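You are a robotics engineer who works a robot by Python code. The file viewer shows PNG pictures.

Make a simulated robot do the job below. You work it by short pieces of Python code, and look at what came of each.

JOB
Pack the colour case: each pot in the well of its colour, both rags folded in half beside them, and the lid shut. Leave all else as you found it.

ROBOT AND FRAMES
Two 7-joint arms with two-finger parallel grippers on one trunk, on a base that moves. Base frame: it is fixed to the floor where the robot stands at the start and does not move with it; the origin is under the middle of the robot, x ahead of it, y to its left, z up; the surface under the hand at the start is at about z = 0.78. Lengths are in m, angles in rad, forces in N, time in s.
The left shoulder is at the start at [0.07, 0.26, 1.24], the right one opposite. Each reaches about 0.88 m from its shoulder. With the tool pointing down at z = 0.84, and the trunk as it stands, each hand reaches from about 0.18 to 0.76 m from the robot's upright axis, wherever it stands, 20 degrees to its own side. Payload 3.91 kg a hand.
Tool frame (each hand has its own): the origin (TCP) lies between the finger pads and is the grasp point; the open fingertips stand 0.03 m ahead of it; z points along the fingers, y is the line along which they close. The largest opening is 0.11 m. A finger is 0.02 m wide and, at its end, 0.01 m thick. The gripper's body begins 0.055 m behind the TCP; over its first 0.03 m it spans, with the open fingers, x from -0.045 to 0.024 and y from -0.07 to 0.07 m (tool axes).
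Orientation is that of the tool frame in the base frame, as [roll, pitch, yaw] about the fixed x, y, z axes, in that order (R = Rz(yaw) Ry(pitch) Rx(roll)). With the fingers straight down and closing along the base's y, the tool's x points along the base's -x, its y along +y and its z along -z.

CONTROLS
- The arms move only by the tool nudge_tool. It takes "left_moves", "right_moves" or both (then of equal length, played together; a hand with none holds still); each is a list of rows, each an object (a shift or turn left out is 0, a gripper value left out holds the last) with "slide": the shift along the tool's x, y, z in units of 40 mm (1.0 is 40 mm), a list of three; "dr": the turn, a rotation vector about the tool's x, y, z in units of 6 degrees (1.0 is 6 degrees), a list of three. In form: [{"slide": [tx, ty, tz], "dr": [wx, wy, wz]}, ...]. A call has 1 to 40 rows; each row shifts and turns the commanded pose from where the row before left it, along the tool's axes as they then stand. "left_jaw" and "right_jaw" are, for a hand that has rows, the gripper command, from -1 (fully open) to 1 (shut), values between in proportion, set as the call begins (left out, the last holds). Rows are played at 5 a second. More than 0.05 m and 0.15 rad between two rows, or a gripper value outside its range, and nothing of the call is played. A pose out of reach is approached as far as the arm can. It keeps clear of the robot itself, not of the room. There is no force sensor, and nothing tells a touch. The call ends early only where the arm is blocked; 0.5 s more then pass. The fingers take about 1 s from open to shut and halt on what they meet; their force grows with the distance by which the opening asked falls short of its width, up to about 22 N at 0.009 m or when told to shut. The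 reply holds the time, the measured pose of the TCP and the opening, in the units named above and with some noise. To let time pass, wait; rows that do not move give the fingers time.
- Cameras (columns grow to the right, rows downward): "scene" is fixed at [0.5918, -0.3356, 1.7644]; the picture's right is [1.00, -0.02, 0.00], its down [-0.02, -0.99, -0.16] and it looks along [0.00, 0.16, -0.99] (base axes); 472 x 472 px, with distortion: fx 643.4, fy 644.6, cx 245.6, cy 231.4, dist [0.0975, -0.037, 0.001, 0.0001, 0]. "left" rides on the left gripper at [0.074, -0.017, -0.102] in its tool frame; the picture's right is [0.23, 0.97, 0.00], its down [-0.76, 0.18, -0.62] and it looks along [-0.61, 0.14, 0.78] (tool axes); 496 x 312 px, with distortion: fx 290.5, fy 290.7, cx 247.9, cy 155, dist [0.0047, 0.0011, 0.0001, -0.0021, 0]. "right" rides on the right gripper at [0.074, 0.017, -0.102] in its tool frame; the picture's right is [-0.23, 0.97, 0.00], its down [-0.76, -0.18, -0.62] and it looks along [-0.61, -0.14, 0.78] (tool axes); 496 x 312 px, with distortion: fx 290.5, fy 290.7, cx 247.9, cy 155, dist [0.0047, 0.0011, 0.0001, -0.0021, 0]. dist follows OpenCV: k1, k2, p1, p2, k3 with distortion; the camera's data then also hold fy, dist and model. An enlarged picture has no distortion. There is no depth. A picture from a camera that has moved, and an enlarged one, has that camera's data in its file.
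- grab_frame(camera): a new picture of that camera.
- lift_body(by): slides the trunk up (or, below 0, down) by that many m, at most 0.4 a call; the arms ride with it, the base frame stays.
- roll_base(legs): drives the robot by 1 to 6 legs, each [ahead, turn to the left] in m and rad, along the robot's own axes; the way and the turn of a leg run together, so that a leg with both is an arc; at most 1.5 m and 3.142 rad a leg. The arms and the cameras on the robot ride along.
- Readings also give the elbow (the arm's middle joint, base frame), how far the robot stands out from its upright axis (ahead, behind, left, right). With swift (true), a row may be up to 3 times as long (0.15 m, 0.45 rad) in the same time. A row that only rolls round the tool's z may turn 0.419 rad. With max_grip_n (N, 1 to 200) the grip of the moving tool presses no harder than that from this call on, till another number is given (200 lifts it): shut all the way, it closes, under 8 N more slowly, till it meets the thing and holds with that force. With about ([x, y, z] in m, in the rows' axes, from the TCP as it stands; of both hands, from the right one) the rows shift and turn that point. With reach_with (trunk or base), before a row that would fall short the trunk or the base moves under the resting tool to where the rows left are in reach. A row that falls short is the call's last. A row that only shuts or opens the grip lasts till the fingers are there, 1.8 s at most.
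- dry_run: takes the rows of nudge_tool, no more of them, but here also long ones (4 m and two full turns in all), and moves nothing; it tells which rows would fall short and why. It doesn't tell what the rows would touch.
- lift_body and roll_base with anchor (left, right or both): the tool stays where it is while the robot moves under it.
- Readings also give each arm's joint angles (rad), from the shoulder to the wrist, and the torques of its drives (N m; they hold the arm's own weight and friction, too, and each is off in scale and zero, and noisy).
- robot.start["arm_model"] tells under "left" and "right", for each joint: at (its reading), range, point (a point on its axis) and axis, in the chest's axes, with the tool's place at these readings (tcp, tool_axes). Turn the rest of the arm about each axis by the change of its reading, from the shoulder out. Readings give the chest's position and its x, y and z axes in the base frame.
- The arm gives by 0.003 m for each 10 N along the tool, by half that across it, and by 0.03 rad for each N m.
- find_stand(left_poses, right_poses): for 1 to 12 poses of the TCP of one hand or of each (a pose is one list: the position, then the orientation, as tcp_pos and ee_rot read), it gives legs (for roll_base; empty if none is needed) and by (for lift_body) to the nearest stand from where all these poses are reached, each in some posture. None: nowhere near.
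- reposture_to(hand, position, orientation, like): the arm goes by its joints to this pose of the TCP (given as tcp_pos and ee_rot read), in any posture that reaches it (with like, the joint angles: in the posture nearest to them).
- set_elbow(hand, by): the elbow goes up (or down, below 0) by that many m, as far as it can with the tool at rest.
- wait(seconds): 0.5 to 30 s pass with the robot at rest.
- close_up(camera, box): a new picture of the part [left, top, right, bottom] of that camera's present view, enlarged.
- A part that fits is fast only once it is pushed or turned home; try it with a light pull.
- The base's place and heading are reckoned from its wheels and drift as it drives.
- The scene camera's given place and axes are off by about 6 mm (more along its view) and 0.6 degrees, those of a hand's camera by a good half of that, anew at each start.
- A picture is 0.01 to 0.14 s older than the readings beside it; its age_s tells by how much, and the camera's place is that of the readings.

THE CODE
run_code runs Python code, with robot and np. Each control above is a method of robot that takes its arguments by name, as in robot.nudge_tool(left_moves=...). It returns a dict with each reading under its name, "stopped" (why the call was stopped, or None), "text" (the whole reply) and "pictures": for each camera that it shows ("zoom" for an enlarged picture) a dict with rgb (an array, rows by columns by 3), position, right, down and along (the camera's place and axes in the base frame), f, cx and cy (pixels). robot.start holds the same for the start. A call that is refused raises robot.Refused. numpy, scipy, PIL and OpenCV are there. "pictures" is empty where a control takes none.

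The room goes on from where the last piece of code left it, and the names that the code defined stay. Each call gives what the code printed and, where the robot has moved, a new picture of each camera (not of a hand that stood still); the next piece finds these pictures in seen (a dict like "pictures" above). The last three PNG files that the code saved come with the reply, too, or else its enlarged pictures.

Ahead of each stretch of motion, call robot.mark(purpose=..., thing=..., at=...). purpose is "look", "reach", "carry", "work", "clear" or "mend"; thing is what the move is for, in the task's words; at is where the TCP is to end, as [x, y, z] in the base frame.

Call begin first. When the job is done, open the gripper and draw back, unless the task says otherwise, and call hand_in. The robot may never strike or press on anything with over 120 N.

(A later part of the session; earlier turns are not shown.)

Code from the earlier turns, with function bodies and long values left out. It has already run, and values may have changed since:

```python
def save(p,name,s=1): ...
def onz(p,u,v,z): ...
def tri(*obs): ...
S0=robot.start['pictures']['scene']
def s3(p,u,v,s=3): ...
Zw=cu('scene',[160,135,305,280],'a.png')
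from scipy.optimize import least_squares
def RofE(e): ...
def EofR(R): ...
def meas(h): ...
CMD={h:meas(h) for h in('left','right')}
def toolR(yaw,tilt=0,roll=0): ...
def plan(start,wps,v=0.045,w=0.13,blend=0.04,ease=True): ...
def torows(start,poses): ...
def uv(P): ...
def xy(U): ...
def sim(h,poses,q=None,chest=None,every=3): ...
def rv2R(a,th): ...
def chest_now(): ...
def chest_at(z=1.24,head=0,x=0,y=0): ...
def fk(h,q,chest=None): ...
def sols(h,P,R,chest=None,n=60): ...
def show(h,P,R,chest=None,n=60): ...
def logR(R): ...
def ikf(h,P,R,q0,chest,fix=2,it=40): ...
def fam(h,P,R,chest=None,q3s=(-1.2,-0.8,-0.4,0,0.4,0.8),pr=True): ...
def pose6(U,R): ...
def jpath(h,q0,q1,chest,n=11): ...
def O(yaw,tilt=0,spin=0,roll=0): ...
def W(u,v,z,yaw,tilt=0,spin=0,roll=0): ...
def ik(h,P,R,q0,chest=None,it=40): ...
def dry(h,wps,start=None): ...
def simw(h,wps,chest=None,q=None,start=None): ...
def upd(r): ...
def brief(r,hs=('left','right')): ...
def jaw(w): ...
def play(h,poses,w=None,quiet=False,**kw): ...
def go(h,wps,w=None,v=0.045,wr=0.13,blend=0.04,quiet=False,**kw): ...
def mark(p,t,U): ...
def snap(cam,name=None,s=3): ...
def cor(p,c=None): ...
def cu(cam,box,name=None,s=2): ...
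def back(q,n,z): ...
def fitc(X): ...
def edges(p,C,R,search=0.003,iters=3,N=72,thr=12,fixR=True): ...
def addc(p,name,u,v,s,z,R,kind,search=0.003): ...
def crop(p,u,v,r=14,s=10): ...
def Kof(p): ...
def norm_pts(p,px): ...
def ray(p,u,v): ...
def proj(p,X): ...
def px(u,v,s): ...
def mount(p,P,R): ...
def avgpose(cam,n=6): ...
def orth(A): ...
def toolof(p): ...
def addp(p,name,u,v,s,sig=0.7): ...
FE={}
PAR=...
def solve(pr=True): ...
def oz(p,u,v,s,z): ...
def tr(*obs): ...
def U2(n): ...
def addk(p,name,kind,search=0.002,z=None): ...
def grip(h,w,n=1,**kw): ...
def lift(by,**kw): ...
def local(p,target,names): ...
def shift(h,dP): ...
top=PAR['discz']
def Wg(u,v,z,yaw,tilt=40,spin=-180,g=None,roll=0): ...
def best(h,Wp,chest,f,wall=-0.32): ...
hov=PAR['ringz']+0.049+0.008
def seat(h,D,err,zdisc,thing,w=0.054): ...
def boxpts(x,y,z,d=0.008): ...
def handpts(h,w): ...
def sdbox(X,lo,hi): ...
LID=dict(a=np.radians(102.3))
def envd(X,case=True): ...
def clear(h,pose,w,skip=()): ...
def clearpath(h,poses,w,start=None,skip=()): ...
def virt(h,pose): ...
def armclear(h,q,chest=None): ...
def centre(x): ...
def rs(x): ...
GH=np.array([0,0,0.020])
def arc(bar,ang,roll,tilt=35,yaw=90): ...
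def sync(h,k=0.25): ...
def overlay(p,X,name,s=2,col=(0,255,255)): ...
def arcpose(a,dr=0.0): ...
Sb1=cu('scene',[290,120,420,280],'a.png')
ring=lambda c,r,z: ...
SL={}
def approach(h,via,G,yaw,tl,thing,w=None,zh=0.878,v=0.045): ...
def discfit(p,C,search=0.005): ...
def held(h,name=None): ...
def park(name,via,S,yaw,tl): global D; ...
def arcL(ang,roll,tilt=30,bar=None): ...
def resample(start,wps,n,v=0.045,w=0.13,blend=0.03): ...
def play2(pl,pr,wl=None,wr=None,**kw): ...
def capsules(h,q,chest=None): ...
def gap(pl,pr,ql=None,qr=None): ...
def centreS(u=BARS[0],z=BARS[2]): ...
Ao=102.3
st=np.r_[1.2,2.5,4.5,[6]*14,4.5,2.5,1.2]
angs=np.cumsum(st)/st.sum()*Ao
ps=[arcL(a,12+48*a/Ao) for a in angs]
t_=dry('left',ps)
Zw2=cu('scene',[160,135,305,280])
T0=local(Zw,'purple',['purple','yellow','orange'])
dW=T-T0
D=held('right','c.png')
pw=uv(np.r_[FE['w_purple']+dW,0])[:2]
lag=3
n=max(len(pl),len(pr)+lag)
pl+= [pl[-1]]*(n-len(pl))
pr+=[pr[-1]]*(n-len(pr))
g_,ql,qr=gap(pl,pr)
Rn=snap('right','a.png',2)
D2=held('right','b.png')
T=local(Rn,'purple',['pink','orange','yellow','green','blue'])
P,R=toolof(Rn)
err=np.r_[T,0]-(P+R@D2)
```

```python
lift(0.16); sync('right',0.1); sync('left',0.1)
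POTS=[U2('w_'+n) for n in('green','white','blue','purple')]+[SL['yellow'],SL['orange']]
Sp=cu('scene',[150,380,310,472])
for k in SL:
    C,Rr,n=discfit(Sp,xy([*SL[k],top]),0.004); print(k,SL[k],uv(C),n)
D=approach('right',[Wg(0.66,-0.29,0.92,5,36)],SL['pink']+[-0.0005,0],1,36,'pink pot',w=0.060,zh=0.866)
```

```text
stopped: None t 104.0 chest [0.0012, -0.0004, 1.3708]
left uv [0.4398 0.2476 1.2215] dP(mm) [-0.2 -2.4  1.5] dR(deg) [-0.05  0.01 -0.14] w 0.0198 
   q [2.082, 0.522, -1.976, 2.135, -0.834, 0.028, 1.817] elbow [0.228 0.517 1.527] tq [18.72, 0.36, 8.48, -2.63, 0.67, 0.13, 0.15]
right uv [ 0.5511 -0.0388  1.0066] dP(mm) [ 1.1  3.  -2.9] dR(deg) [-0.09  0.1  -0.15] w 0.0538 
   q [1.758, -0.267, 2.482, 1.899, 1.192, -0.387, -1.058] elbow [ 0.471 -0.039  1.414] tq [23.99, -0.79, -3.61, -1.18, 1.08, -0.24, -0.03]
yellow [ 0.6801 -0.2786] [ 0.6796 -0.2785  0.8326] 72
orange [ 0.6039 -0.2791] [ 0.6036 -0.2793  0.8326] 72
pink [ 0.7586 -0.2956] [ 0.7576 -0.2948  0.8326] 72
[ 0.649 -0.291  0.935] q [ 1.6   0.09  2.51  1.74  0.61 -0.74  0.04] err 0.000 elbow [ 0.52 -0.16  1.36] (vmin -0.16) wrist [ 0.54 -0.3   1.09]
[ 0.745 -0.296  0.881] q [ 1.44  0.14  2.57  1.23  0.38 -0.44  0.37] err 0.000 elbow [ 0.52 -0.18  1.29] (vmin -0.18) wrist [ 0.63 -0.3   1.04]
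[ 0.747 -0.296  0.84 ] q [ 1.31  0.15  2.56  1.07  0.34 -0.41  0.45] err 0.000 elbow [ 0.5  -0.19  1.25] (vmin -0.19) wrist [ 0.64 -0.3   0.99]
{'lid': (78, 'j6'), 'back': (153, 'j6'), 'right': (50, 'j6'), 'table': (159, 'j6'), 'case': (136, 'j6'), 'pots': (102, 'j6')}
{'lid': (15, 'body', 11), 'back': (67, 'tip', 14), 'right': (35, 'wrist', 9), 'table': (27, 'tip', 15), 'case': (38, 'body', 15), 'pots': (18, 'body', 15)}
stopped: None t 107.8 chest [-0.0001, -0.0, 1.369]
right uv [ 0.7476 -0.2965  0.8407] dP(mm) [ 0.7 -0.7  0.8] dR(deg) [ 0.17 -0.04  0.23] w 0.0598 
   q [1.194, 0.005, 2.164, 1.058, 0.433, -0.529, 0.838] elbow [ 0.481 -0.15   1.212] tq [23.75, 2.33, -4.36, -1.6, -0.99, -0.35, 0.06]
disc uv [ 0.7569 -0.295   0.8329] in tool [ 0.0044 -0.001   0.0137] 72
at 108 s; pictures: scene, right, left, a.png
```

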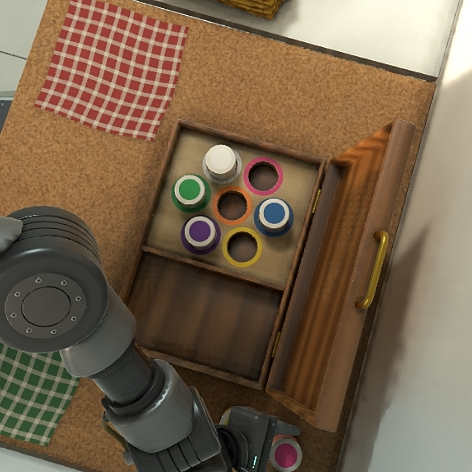

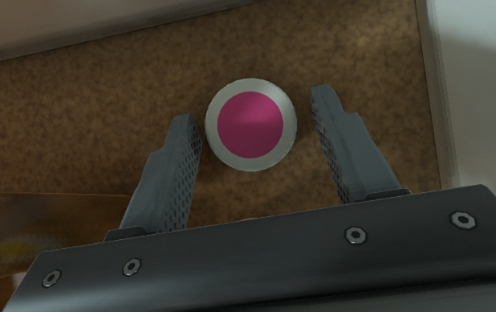

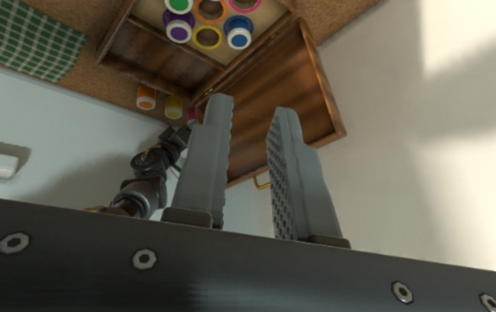

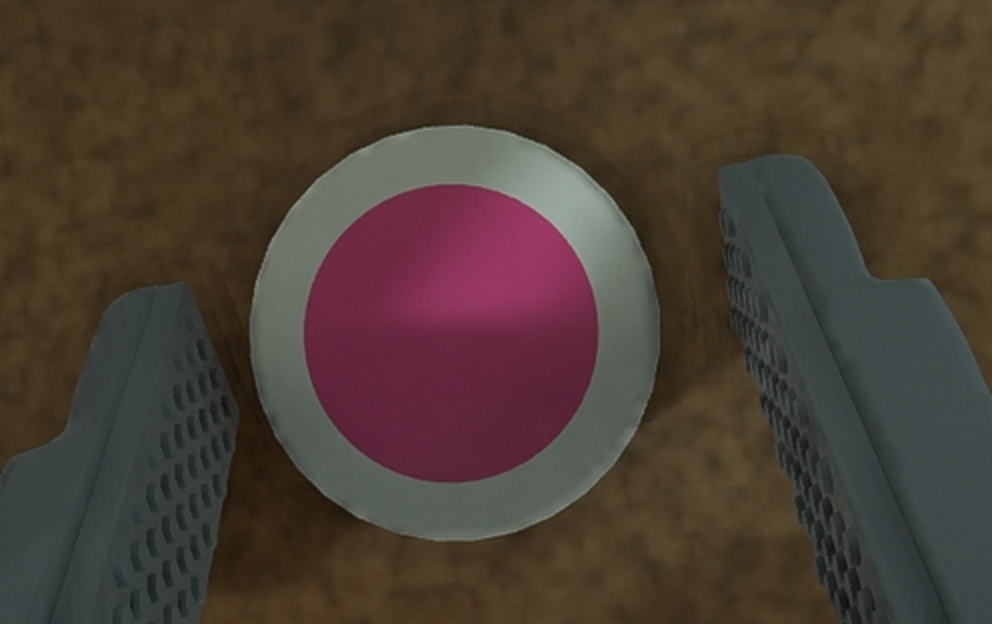

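```python
def carry(name,via,yaw,tl,names):
    global D,err,P,R
    grip('right',0); D=held('right','c.png'); sync('right',0.1); z0=(CMD['right'][0]+CMD['right'][1]@D)[2]
    w_=uv(np.r_[FE['w_'+name]+dW,0])[:2]
    wps=[shift('right',[0,0,0.897-z0])]+[Wg(v[0],v[1],0.906,v[2],tl,g=D) for v in via]+[Wg(*w_,0.902,yaw,tl,g=D),Wg(*w_,hov+0.001,yaw,tl,g=D)]
    ps=plan(CMD['right'],wps,0.042,0.13,0.012)
    print(clearpath('right',ps,0.044)); qq=simw('right',wps); print(armclear('right',qq)); print('seated, opened',clear('right',Wg(*w_,top+0.007,yaw,tl,g=D),0.053))
    t_=dry('right',ps); assert t_.startswith('every'),t_
    mark('carry',name+' pot',uv(ps[-1][0])-[0,0,0.023]); play('right',ps)
    Rn=snap('right','a.png',2); D2=held('right','b.png'); print('slip',D2-D); D=D2
    T=local(Rn,name,names); P,R=toolof(Rn); err=np.r_[T,0]-(P+R@D); err[2]=0; print('needed shift uv mm',uv(err)*1e3,'disc z',(P+R@D)[2]); return Rn
Rn=carry('pink',[(0.665,-0.29,5),(0.615,-0.10,50)],82,36,['pink','orange','yellow','white','blue'])
```

```text
stopped: None t 108.9 chest [-0.0003, -0.0, 1.369]
right uv [ 0.7479 -0.2956  0.8415] dP(mm) [1.  0.2 1.6] dR(deg) [0.07 0.13 0.11] w 0.0437 
   q [1.192, 0.007, 2.164, 1.052, 0.431, -0.524, 0.84] elbow [ 0.483 -0.148  1.212] tq [24.35, 1.72, -4.51, -1.25, -0.74, -0.5, 0.01]
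disc uv [ 0.76   -0.2966  0.8334] in tool [ 0.0047 -0.      0.0127] 72
{'lid': (15, 'body', 0), 'back': (65, 'tip', 0), 'right': (35, 'wrist', 3), 'table': (38, 'tip', 0), 'case': (35, 'tip', 16), 'pots': (9, 'tip', 16)}
[ 0.748 -0.296  0.904] q [ 1.32 -0.05  2.09  1.26  0.57 -0.58  0.76] err 0.000 elbow [ 0.49 -0.12  1.26] (vmin -0.14) wrist [ 0.64 -0.3   1.06]
[ 0.654 -0.291  0.913] q [ 1.3  -0.17  2.06  1.65  0.76 -0.88  0.5 ] err 0.000 elbow [ 0.48 -0.08  1.26] (vmin -0.11) wrist [ 0.54 -0.3   1.07]
[ 0.608 -0.109  0.913] q [ 1.21 -0.37  1.84  1.6   1.38 -0.95 -0.33] err 0.000 elbow [ 0.43 -0.02  1.23] (vmin -0.07) wrist [ 0.54 -0.19  1.07]
[0.617 0.072 0.909] q [ 1.38 -0.4   2.18  1.15  1.13 -0.48 -0.45] err 0.000 elbow [ 0.44 -0.    1.28] (vmin -0.01) wrist [ 0.6  -0.04  1.06]
[0.617 0.072 0.871] q [ 1.3  -0.36  2.2   1.03  1.04 -0.47 -0.4 ] err 0.000 elbow [ 0.44 -0.02  1.25] (vmin -0.02) wrist [ 0.6  -0.04  1.02]
{'lid': (90, 'j5'), 'back': (167, 'j5'), 'right': (285, 'j5'), 'table': (190, 'j6'), 'case': (157, 'j6'), 'pots': (135, 'j6')}
seated, opened {'lid': (46, 'body'), 'back': (164, 'body'), 'right': (296, 'wrist'), 'table': (34, 'tip'), 'case': (11, 'tip'), 'pots': (2, 'finger')}
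stopped: None t 112.7 chest [-0.0001, 0.0001, 1.3721]
right uv [0.6152 0.0712 0.8712] dP(mm) [-1.8 -0.4  0. ] dR(deg) [-0.11 -0.25  0.06] w 0.0437 
   q [1.286, -0.379, 2.157, 1.038, 1.054, -0.503, -0.38] elbow [ 0.432 -0.016  1.255] tq [25.86, -2.38, -3.83, -2.32, 0.49, -0.7, 0.0]
disc uv [0.6171 0.0833 0.8637] in tool [ 0.0046 -0.      0.0127] 72
slip [-0.0001  0.      0.0001]
numpy/_core/_methods.py:144: RuntimeWarning: invalid value encountered in scalar divide
  ret = ret.dtype.type(ret / rcount)

well at [nan nan nan]
needed shift uv mm [nan nan nan] disc z 0.8637001855580434
at 113 s; pictures: scene, right, c.png, a.png, b.png
```

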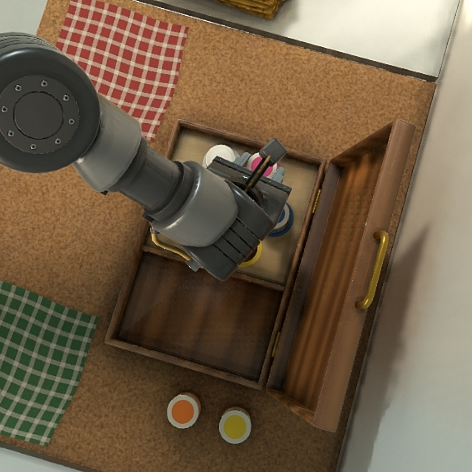

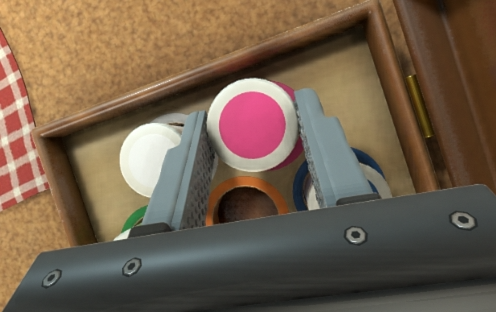

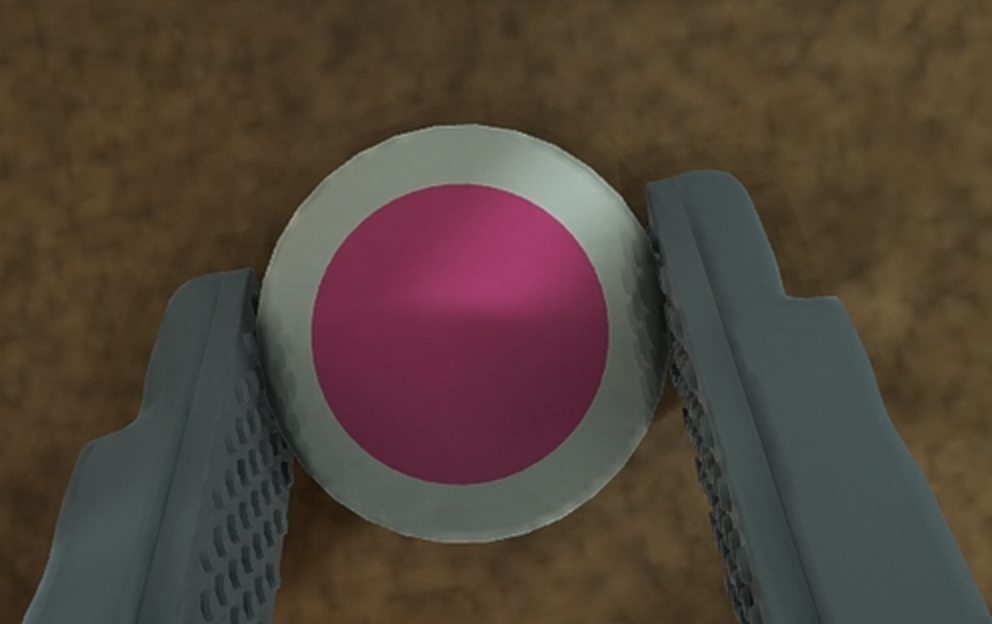

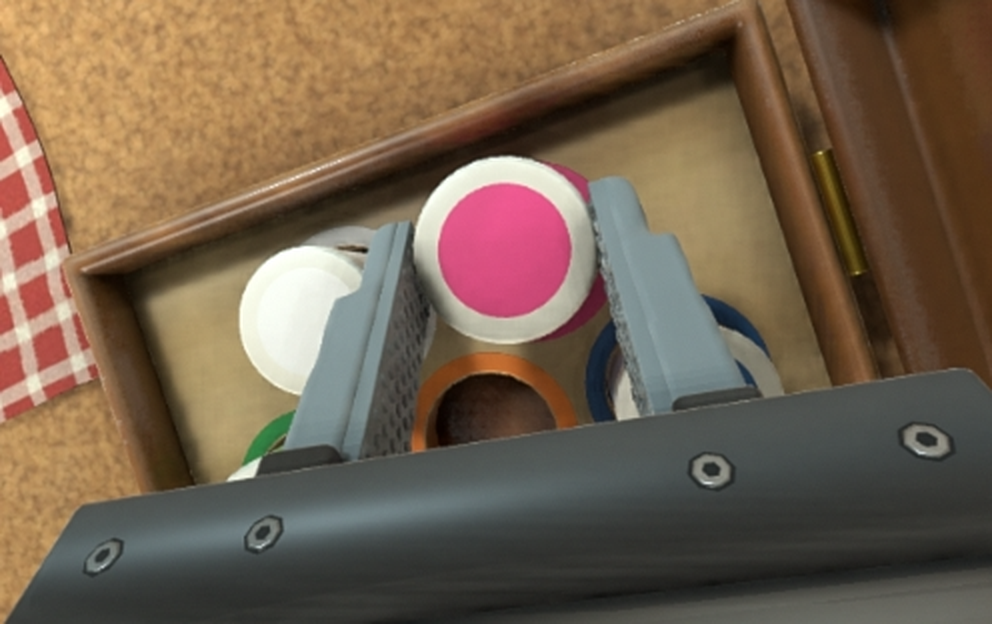

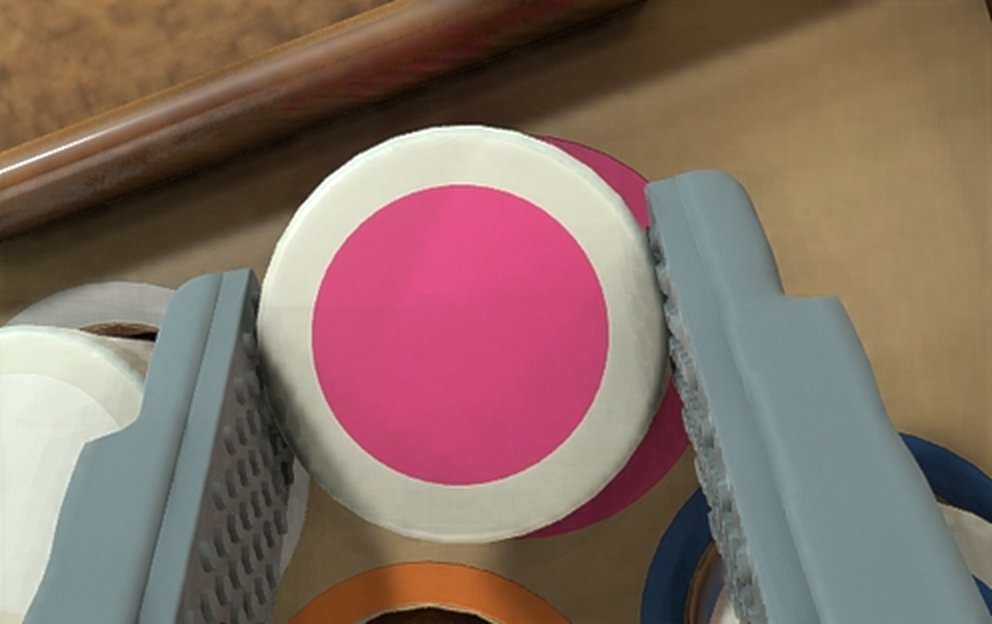

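```python
def manual(p,pts,s=2):
    X={n:back(cor(p),norm_pts(p,[px(u,v,s) for u,v in L]),PAR['ringz'])[0][:,:2] for n,L in pts.items()}
    o=least_squares(lambda d:np.concatenate([np.linalg.norm(X[n]-FE['w_'+n]-d,axis=1)-PAR['ringR'] for n in X]),[0,0.],x_scale=1e-3,loss='soft_l1',f_scale=3e-4)
    print(np.round(o.fun*1e3,1),uv(np.r_[o.x,0])*1e3); return o.x
p=cu('right',[150,50,370,190])
d_=manual(p,dict(pink=[(560,139),(605,155),(640,178),(540,537),(600,521),(650,491),(685,456)],orange=[(300,612),(360,576),(425,562),(500,575),(560,613)],blue=[(642,600),(660,540),(695,490),(920,440),(980,487)],white=[(15,320),(70,288),(120,281),(165,287),(290,570),(305,510)]))
P,R=toolof(p); err=np.r_[FE['w_pink']+d_,0]-(P+R@D); err[2]=0; print(uv(err)*1e3)
assert np.linalg.norm(err)<0.004
seat('right',D,err,(P+R@D)[2],'pink pot',w=0.052)
```

```text
[ 0.1 -0.1 -0.4 -0.3 -0.3 -0.   0.3 -0.2 -0.2  0.1  0.3  0.2  0.2  0.4
  0.5 -0.1 -1.9 -0.7  0.   0.1  0.1  0.9  0.1] [1.78   1.4698 0.    ]
[2.8236 1.0052 0.    ]
stopped: None t 114.0 chest [-0.0002, 0.0006, 1.3721]
right uv [0.6165 0.0719 0.8465] dP(mm) [-3.3 -0.7 -0.7] dR(deg) [-0.11 -0.25  0.06] w 0.0437 
   q [1.23, -0.34, 2.166, 0.93, 0.997, -0.48, -0.332] elbow [ 0.436 -0.028  1.236] tq [26.21, -2.4, -2.92, -2.64, 0.38, -0.8, -0.03]
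disc uv [0.6187 0.0815 0.8395] in tool [0.0046 0.     0.0128] 72
stopped: None t 114.8 chest [-0.0001, 0.0005, 1.3713]
right uv [0.6164 0.0723 0.8465] dP(mm) [-3.4 -0.3 -0.7] dR(deg) [-0.17 -0.28  0.02] w 0.052 
   q [1.23, -0.34, 2.166, 0.929, 0.995, -0.478, -0.33] elbow [ 0.437 -0.028  1.233] tq [25.63, -2.39, -2.89, -2.81, 0.39, -0.66, 0.04]
disc uv [0.6186 0.0819 0.8389] in tool [ 0.0043 -0.      0.0133] 72
at 115 s; pictures: scene, right, a.png, b.png
```

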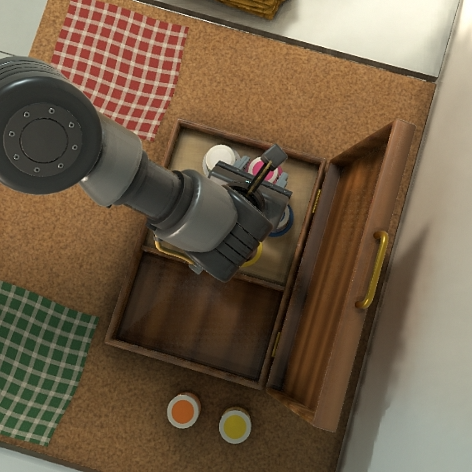

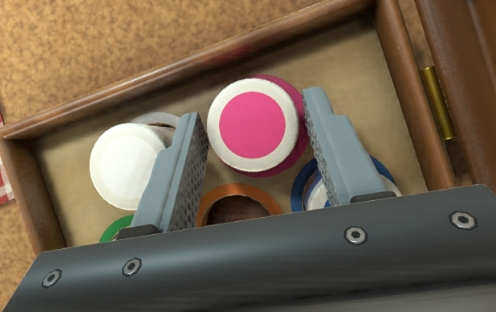

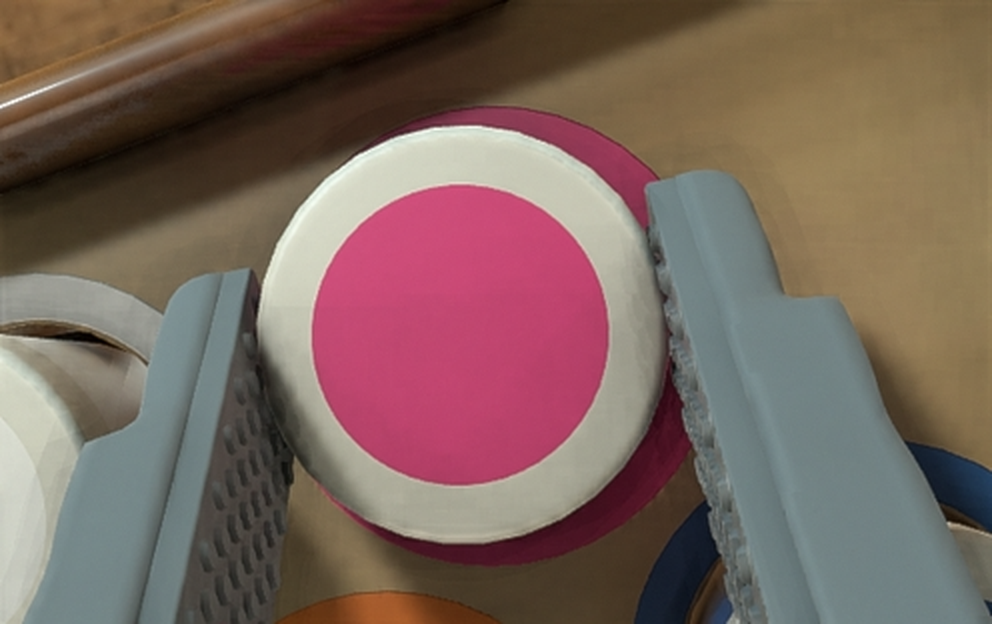

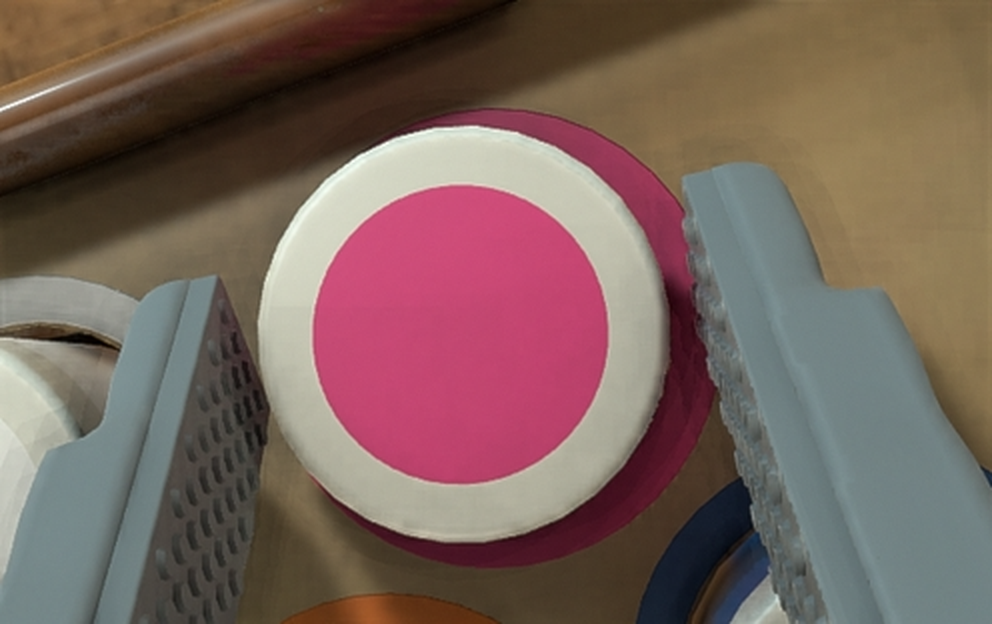

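```python
POTS=[U2('w_'+n) for n in('green','white','blue','purple','pink')]+[SL['yellow']]
print([(tl,yw,clear('right',Wg(*U2('w_orange'),top+0.007,yw,tl,g=D),0.052)['pots'][0]) for tl in (33,37) for yw in (62,68,74,80,90,105)])
sync('right',0.1)
mark('reach','orange pot',[0.594,-0.28,0.84])
wps=[shift('right',[0,0,0.048]),Wg(0.612,-0.03,0.888,62,35)]
ps=plan(CMD['right'],wps,0.04,0.13,0.012); t_=dry('right',ps); assert t_.startswith('every'),t_
play('right',ps,quiet=True)
D=approach('right',[],np.array([0.6036,-0.2792]),5,34,'orange pot',w=0.060,zh=0.875)
```

```text
[(33, 62, 2), (33, 68, 1), (33, 74, 2), (33, 80, 2), (33, 90, 4), (33, 105, 2), (37, 62, 0), (37, 68, 0), (37, 74, 0), (37, 80, 1), (37, 90, 4), (37, 105, 0)]
[ 0.591 -0.28   0.891] q [ 1.4  -0.08  2.37  1.8   0.67 -0.92  0.21] err 0.000 elbow [ 0.49 -0.11  1.28] (vmin -0.11) wrist [ 0.49 -0.29  1.05]
[ 0.593 -0.28   0.84 ] q [ 1.31 -0.05  2.45  1.65  0.49 -0.9   0.34] err 0.000 elbow [ 0.49 -0.12  1.25] (vmin -0.12) wrist [ 0.49 -0.29  1.  ]
{'lid': (192, 'j5'), 'back': (274, 'j5'), 'right': (59, 'j6'), 'table': (163, 'j6'), 'case': (136, 'j6'), 'pots': (180, 'j6')}
{'lid': (63, 'tip', 0), 'back': (186, 'tip', 0), 'right': (46, 'wrist', 7), 'table': (27, 'tip', 11), 'case': (16, 'tip', 11), 'pots': (32, 'tip', 0)}
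stopped: None t 119.4 chest [0.0009, -0.001, 1.37]
right uv [ 0.594  -0.2786  0.8393] dP(mm) [ 0.9  1.5 -1. ] dR(deg) [-0.11 -0.1   0.1 ] w 0.0595 
   q [1.232, -0.155, 2.3, 1.651, 0.503, -0.939, 0.515] elbow [ 0.467 -0.087  1.222] tq [21.73, -0.25, -4.3, 0.64, -0.58, -0.65, -0.01]
disc uv [ 0.6039 -0.2799  0.8329] in tool [0.0043 0.0025 0.0106] 72
at 119 s; pictures: scene, right, a.png
```

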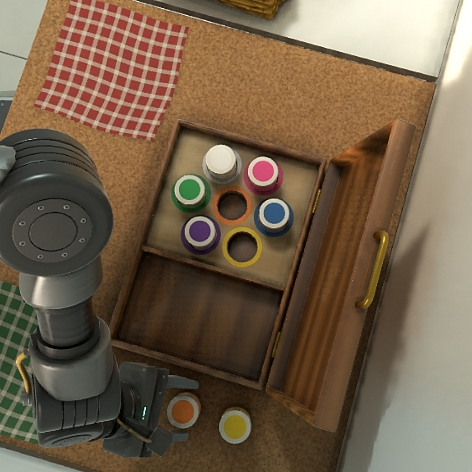

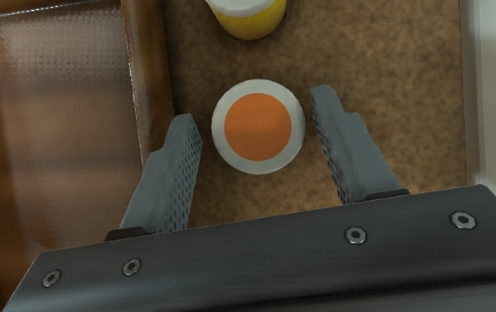

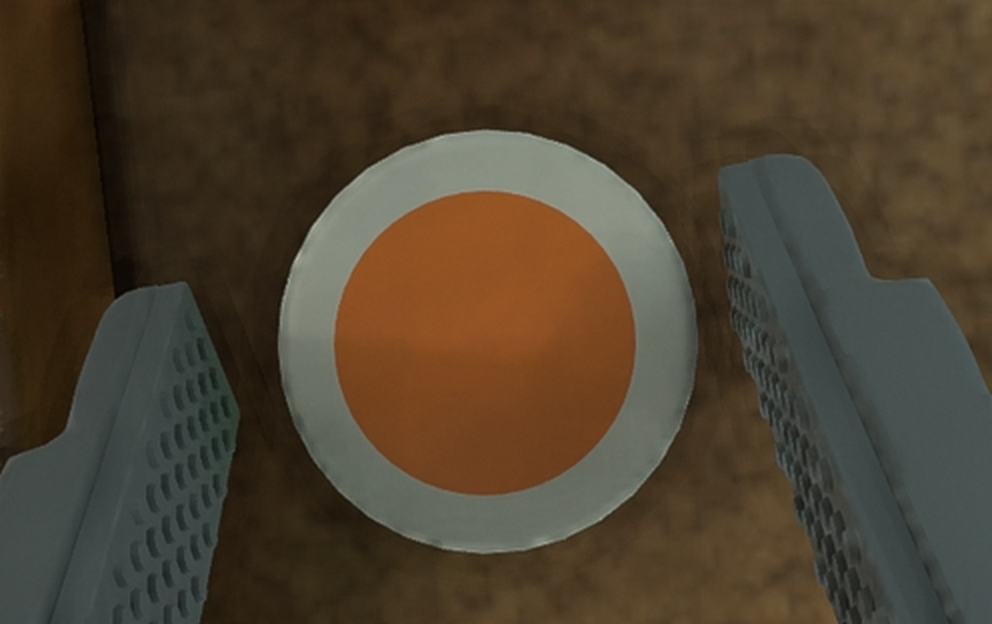

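```python
def carry(name,via,yaw,tl):
    global D
    grip('right',0); D=held('right','c.png'); sync('right',0.1); z0=(CMD['right'][0]+CMD['right'][1]@D)[2]
    w_=uv(np.r_[FE['w_'+name]+dW,0])[:2]
    wps=[shift('right',[0,0,0.897-z0])]+[Wg(v[0],v[1],0.906,v[2],tl,g=D) for v in via]+[Wg(*w_,0.902,yaw,tl,g=D),Wg(*w_,hov+0.001,yaw,tl,g=D)]
    ps=plan(CMD['right'],wps,0.042,0.13,0.012)
    print(clearpath('right',ps,0.044)); qq=simw('right',wps); print(armclear('right',qq)); print('seated, opened',clear('right',Wg(*w_,top+0.007,yaw,tl,g=D),0.052))
    t_=dry('right',ps); assert t_.startswith('every'),t_
    mark('carry',name+' pot',uv(ps[-1][0])-[0,0,0.023]); play('right',ps)
    Rn=snap('right','a.png',2); D2=held('right','b.png'); print('slip',D2-D); D=D2; return Rn
Rn=carry('orange',[(0.595,-0.12,50)],90,34)
```

```text
stopped: None t 120.5 chest [0.0008, -0.0008, 1.37]
right uv [ 0.5942 -0.2783  0.8394] dP(mm) [ 1.2  1.8 -0.9] dR(deg) [-0.26 -0.11  0.17] w 0.0437 
   q [1.234, -0.157, 2.3, 1.651, 0.499, -0.937, 0.517] elbow [ 0.467 -0.087  1.225] tq [21.3, 0.16, -4.83, 0.37, -0.52, -0.54, 0.04]
disc uv [ 0.6036 -0.2771  0.8328] in tool [0.004  0.     0.0105] 72
{'lid': (72, 'body', 14), 'back': (190, 'wrist', 13), 'right': (48, 'wrist', 0), 'table': (36, 'tip', 0), 'case': (23, 'tip', 0), 'pots': (8, 'tip', 14)}
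[ 0.594 -0.278  0.903] q [ 1.32 -0.2   2.16  1.82  0.79 -0.97  0.34] err 0.000 elbow [ 0.47 -0.07  1.26] (vmin -0.08) wrist [ 0.49 -0.29  1.06]
[ 0.589 -0.127  0.912] q [ 1.27 -0.32  1.96  1.67  1.39 -0.88 -0.5 ] err 0.000 elbow [ 0.45 -0.03  1.25] (vmin -0.06) wrist [ 0.52 -0.21  1.07]
[0.585 0.017 0.908] q [ 1.31 -0.4   1.99  1.26  1.38 -0.56 -0.71] err 0.000 elbow [ 0.44 -0.01  1.26] (vmin -0.03) wrist [ 0.59 -0.09  1.07]
[0.585 0.017 0.87 ] q [ 1.24 -0.36  2.01  1.15  1.28 -0.57 -0.64] err 0.000 elbow [ 0.44 -0.02  1.24] (vmin -0.02) wrist [ 0.59 -0.09  1.03]
{'lid': (93, 'j5'), 'back': (170, 'j5'), 'right': (242, 'j5'), 'table': (193, 'j6'), 'case': (157, 'j6'), 'pots': (141, 'j6')}
seated, opened {'lid': (67, 'body'), 'back': (190, 'wrist'), 'right': (246, 'wrist'), 'table': (33, 'tip'), 'case': (10, 'tip'), 'pots': (4, 'finger')}
stopped: None t 124.0 chest [0.0, 0.001, 1.3685]
right uv [0.5848 0.0153 0.8714] dP(mm) [-0.5 -2.   1.2] dR(deg) [-0.14 -0.17 -0.19] w 0.0437 
   q [1.335, -0.305, 2.257, 1.204, 1.182, -0.419, -0.764] elbow [ 0.456 -0.035  1.264] tq [26.2, -1.72, -3.41, -2.22, 0.78, -0.66, -0.02]
disc uv [0.5849 0.0263 0.8656] in tool [0.0039 0.     0.0105] 72
slip [-0.0001 -0.     -0.    ]
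at 124 s; pictures: scene, right, c.png, a.png, b.png
```

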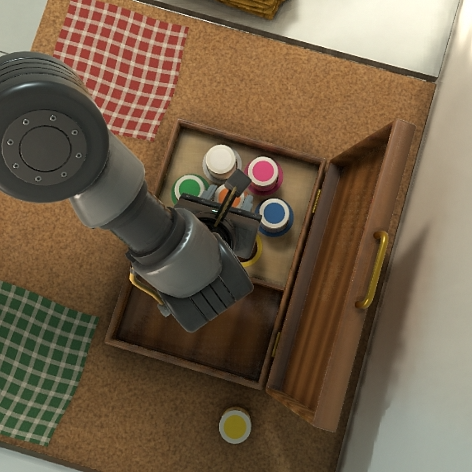

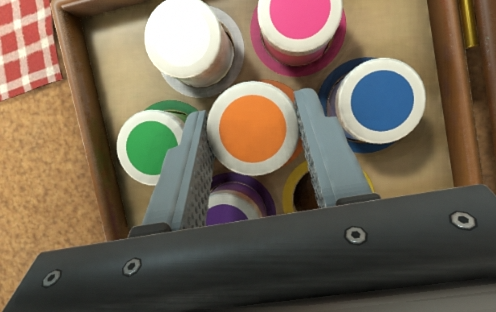

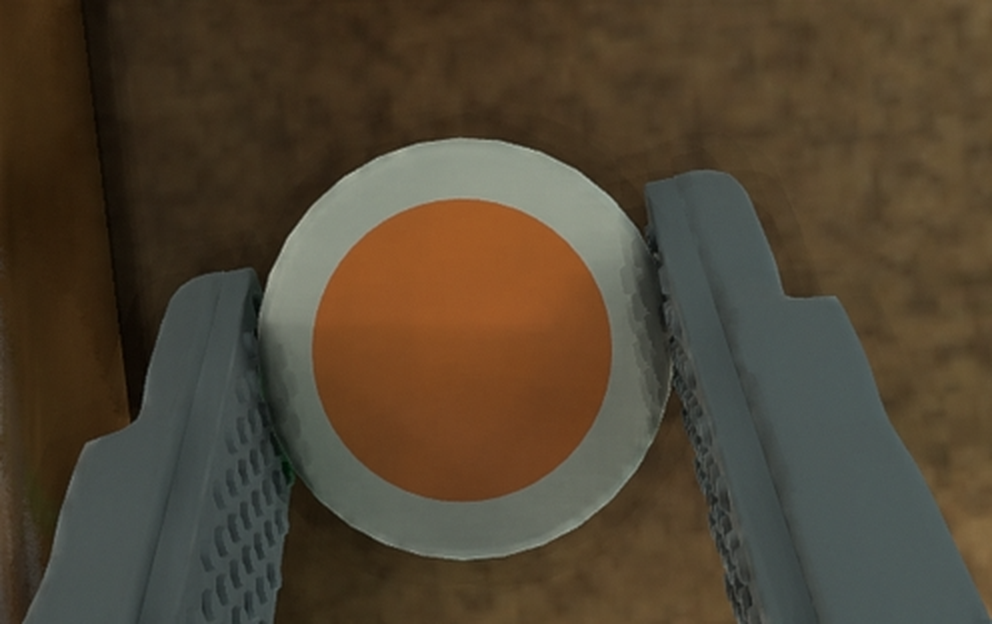

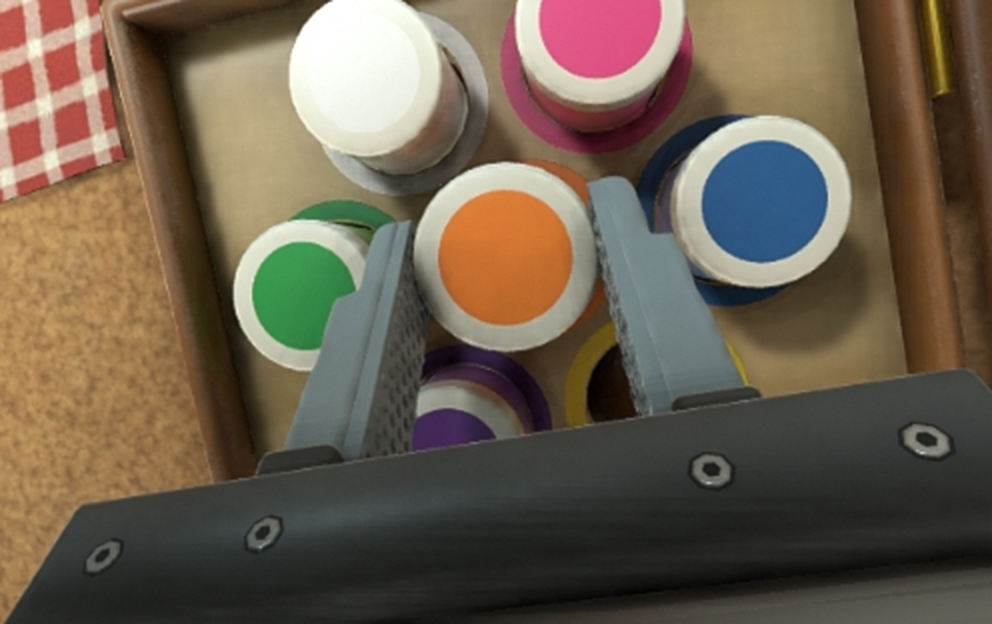

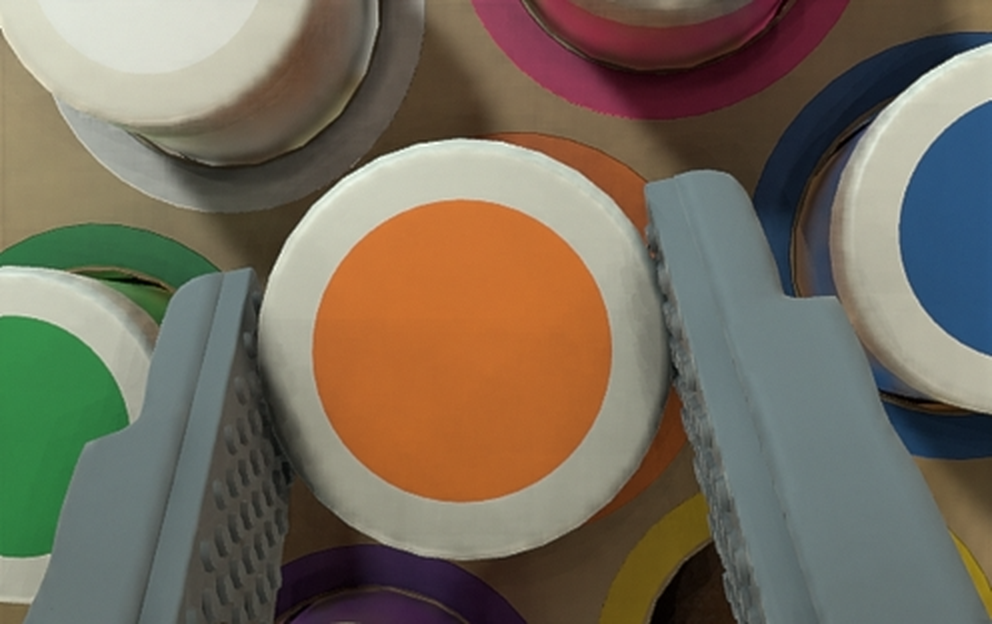

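```python
p=cu('right',[150,50,370,190])
d_=manual(p,dict(orange=[(510,132),(570,141),(620,163),(600,517),(650,483),(680,443)],pink=[(490,35),(560,98),(650,119),(740,104),(830,28)],blue=[(757,190),(800,110),(880,53),(960,32),(950,459)],white=[(75,140),(140,192),(220,211),(300,198),(400,100),(424,20)],green=[(20,244),(105,223),(190,248)],purple=[(290,561),(360,543),(470,570),(520,612)],yellow=[(608,600),(645,535),(690,500)]))
P,R=toolof(p); err=np.r_[FE['w_orange']+d_,0]-(P+R@D); err[2]=0; print(uv(err)*1e3)
assert np.linalg.norm(err)<0.004
seat('right',D,err,(P+R@D)[2],'orange pot',w=0.051)
```

```text
[ 0.1 -0.1 -0.1  0.1  0.1 -0.4  0.1  0.2 -0.1  0.3 -0.3 -0.2  0.2  0.
  0.2  0.1  0.6  0.2 -0.2  0.1 -0.3 -0.  -0.2  0.2  0.1 -0.   0.1  0.2
  0.2 -0.5 -0.2 -0.3] [1.7591 1.3663 0.    ]
[1.8006 1.6146 0.    ]
stopped: None t 125.5 chest [-0.0002, 0.0014, 1.3685]
right uv [0.5871 0.0175 0.8461] dP(mm) [ 0.  -1.4  1.8] dR(deg) [-0.14 -0.27 -0.26] w 0.0437 
   q [1.279, -0.276, 2.267, 1.098, 1.127, -0.41, -0.712] elbow [ 0.452 -0.045  1.244] tq [23.94, -1.13, -2.77, -2.5, 0.56, -0.37, 0.02]
disc uv [0.5872 0.0262 0.8382] in tool [0.0039 0.     0.0105] 72
stopped: None t 126.2 chest [-0.0001, 0.0013, 1.3684]
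right uv [0.5872 0.0175 0.8459] dP(mm) [ 0.1 -1.3  1.6] dR(deg) [ 0.03 -0.27 -0.09] w 0.0513 
   q [1.278, -0.274, 2.265, 1.094, 1.129, -0.408, -0.714] elbow [ 0.455 -0.046  1.242] tq [25.73, -1.66, -3.05, -2.31, 0.67, -0.52, 0.03]
disc uv [0.5872 0.0261 0.8382] in tool [0.0039 0.     0.0103] 72
at 126 s; pictures: scene, right, a.png, b.png
```

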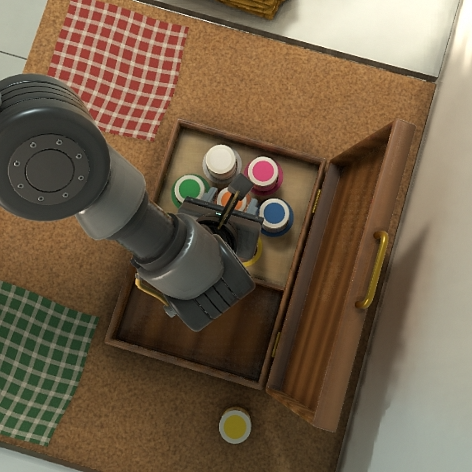

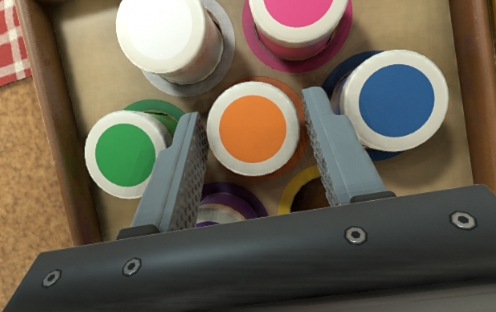

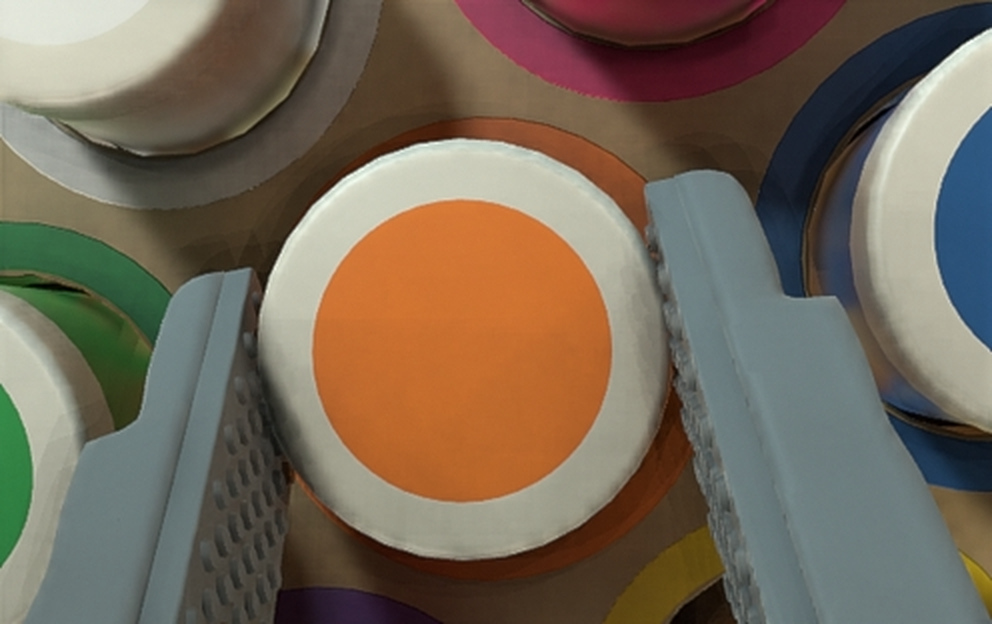

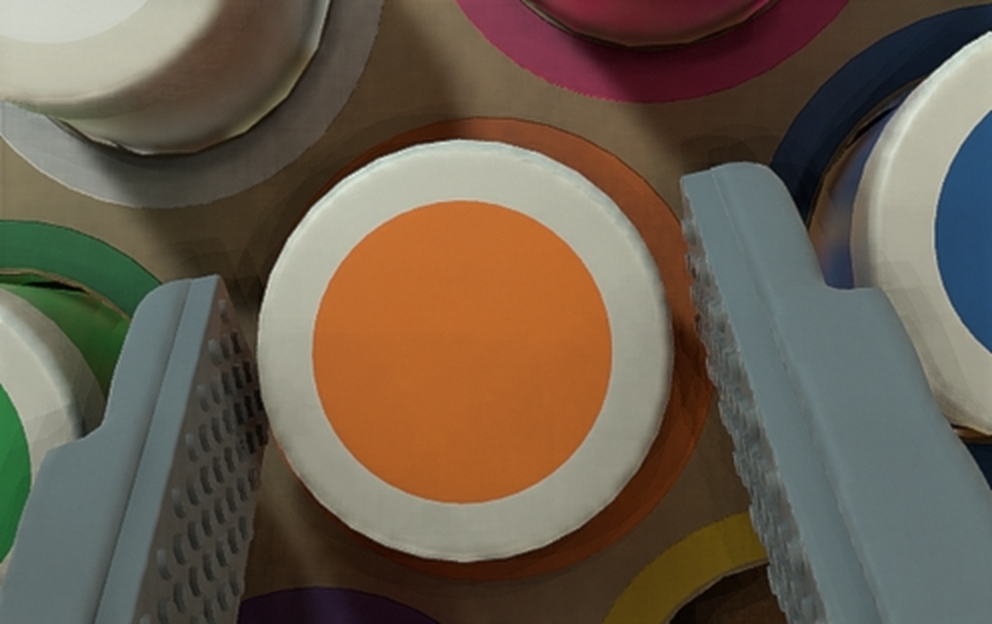

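```python
POTS=[U2('w_'+n) for n in('green','white','blue','purple','pink','orange')]
print([(tl,yw,clear('right',Wg(*U2('w_yellow'),top+0.007,yw,tl,g=D),0.052)['pots'][0]) for tl in (28,33) for yw in (55,62,70,80,90,100)])
sync('right',0.1)
mark('reach','yellow pot',[0.67,-0.279,0.84])
wps=[shift('right',[0,0,0.048]),Wg(0.605,-0.07,0.888,65,32)]
ps=plan(CMD['right'],wps,0.04,0.13,0.012); t_=dry('right',ps); assert t_.startswith('every'),t_
play('right',ps,quiet=True)
D=approach('right',[],np.array([0.6796,-0.2795]),5,30,'yellow pot',w=0.060,zh=0.875)
```

```text
[(28, 55, 2), (28, 62, 2), (28, 70, 2), (28, 80, 2), (28, 90, 4), (28, 100, 3), (33, 55, 0), (33, 62, 0), (33, 70, 0), (33, 80, 0), (33, 90, 4), (33, 100, 3)]
[ 0.668 -0.28   0.891] q [ 1.45 -0.01  2.38  1.53  0.61 -0.59  0.31] err 0.000 elbow [ 0.51 -0.13  1.3 ] (vmin -0.13) wrist [ 0.57 -0.29  1.06]
[ 0.67  -0.28   0.841] q [ 1.34  0.02  2.43  1.38  0.51 -0.57  0.39] err 0.000 elbow [ 0.5  -0.14  1.26] (vmin -0.14) wrist [ 0.58 -0.29  1.01]
{'lid': (127, 'j6'), 'back': (205, 'j5'), 'right': (59, 'j6'), 'table': (171, 'j6'), 'case': (143, 'j6'), 'pots': (237, 'j6')}
{'lid': (23, 'tip', 11), 'back': (129, 'cam', 11), 'right': (46, 'wrist', 8), 'table': (27, 'tip', 12), 'case': (16, 'tip', 12), 'pots': (42, 'tip', 0)}
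stopped: None t 131.1 chest [0.0004, 0.0002, 1.3706]
right uv [ 0.6704 -0.2799  0.8426] dP(mm) [0.2 0.5 1.6] dR(deg) [-0.07 -0.09  0.02] w 0.0595 
   q [1.246, -0.089, 2.201, 1.367, 0.576, -0.649, 0.6] elbow [ 0.481 -0.113  1.231] tq [24.32, 0.26, -5.04, -0.34, -0.64, -0.63, -0.03]
disc uv [ 0.6815 -0.2794  0.8332] in tool [0.0046 0.0009 0.012 ] 72
at 131 s; pictures: scene, right, a.png
```

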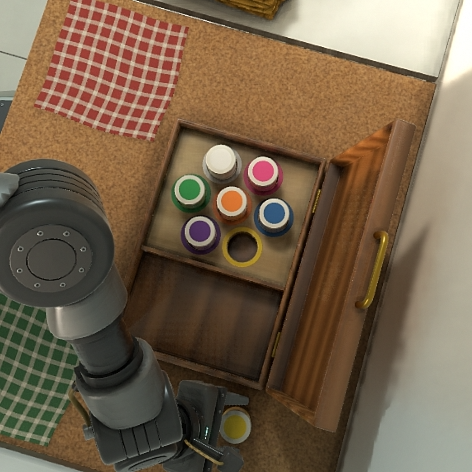

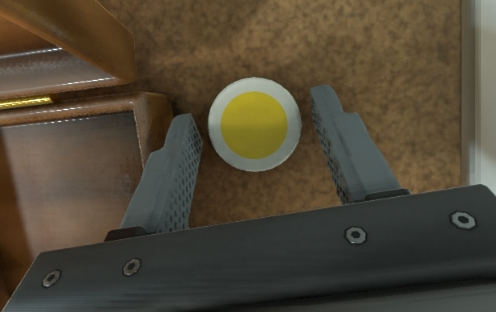

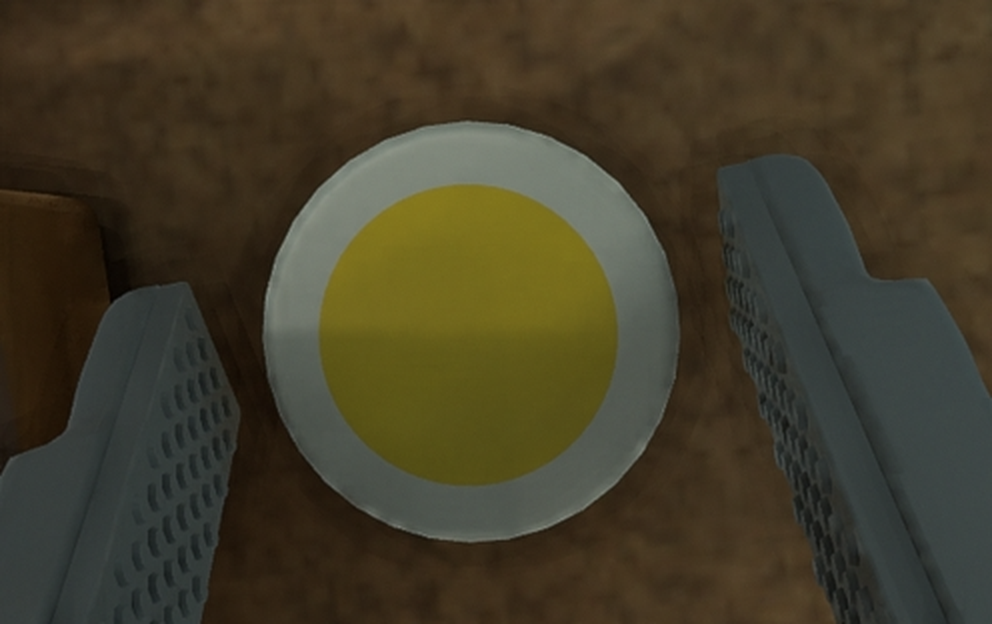

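```python
Rn=carry('yellow',[(0.63,-0.15,45)],90,30)
```

```text
stopped: None t 132.2 chest [0.0003, 0.0003, 1.3706]
right uv [ 0.6703 -0.2797  0.843 ] dP(mm) [0.2 0.7 2. ] dR(deg) [ 0.04 -0.08  0.03] w 0.0436 
   q [1.246, -0.091, 2.199, 1.367, 0.578, -0.649, 0.599] elbow [ 0.48  -0.111  1.231] tq [23.15, 1.11, -4.84, -0.67, -0.53, -0.5, 0.03]
disc uv [ 0.6814 -0.2782  0.8332] in tool [ 0.0044 -0.0001  0.0124] 72
{'lid': (28, 'tip', 0), 'back': (128, 'cam', 0), 'right': (47, 'wrist', 0), 'table': (39, 'tip', 0), 'case': (25, 'tip', 0), 'pots': (9, 'tip', 14)}
[ 0.671 -0.279  0.906] q [ 1.36 -0.13  2.12  1.54  0.75 -0.67  0.48] err 0.000 elbow [ 0.49 -0.09  1.28] (vmin -0.10) wrist [ 0.58 -0.29  1.07]
[ 0.623 -0.157  0.915] q [ 1.31 -0.26  1.97  1.58  1.25 -0.76 -0.29] err 0.000 elbow [ 0.46 -0.05  1.26] (vmin -0.09) wrist [ 0.56 -0.22  1.08]
[ 0.618 -0.04   0.911] q [ 1.28 -0.29  1.87  1.15  1.43 -0.54 -0.68] err 0.000 elbow [ 0.46 -0.05  1.25] (vmin -0.05) wrist [ 0.62 -0.14  1.08]
[ 0.618 -0.04   0.872] q [ 1.21 -0.25  1.9   1.03  1.33 -0.54 -0.6 ] err 0.000 elbow [ 0.46 -0.06  1.23] (vmin -0.06) wrist [ 0.62 -0.14  1.04]
{'lid': (68, 'j5'), 'back': (140, 'j5'), 'right': (200, 'j5'), 'table': (202, 'j6'), 'case': (173, 'j6'), 'pots': (169, 'j6')}
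seated, opened {'lid': (37, 'body'), 'back': (157, 'wrist'), 'right': (200, 'wrist'), 'table': (34, 'tip'), 'case': (11, 'tip'), 'pots': (5, 'tip')}
stopped: None t 135.8 chest [0.0001, -0.0, 1.3694]
right uv [ 0.6172 -0.0403  0.8728] dP(mm) [-0.6  0.2  0.6] dR(deg) [ 0.2  -0.33  0.02] w 0.0436 
   q [1.311, -0.201, 2.173, 1.094, 1.22, -0.358, -0.744] elbow [ 0.473 -0.074  1.255] tq [26.83, -0.96, -3.7, -2.17, 0.75, -0.58, 0.0]
disc uv [ 0.6185 -0.0303  0.8628] in tool [ 0.0044 -0.0001  0.0122] 72
slip [ 0.      0.     -0.0002]
at 136 s; pictures: scene, right, c.png, a.png, b.png
```

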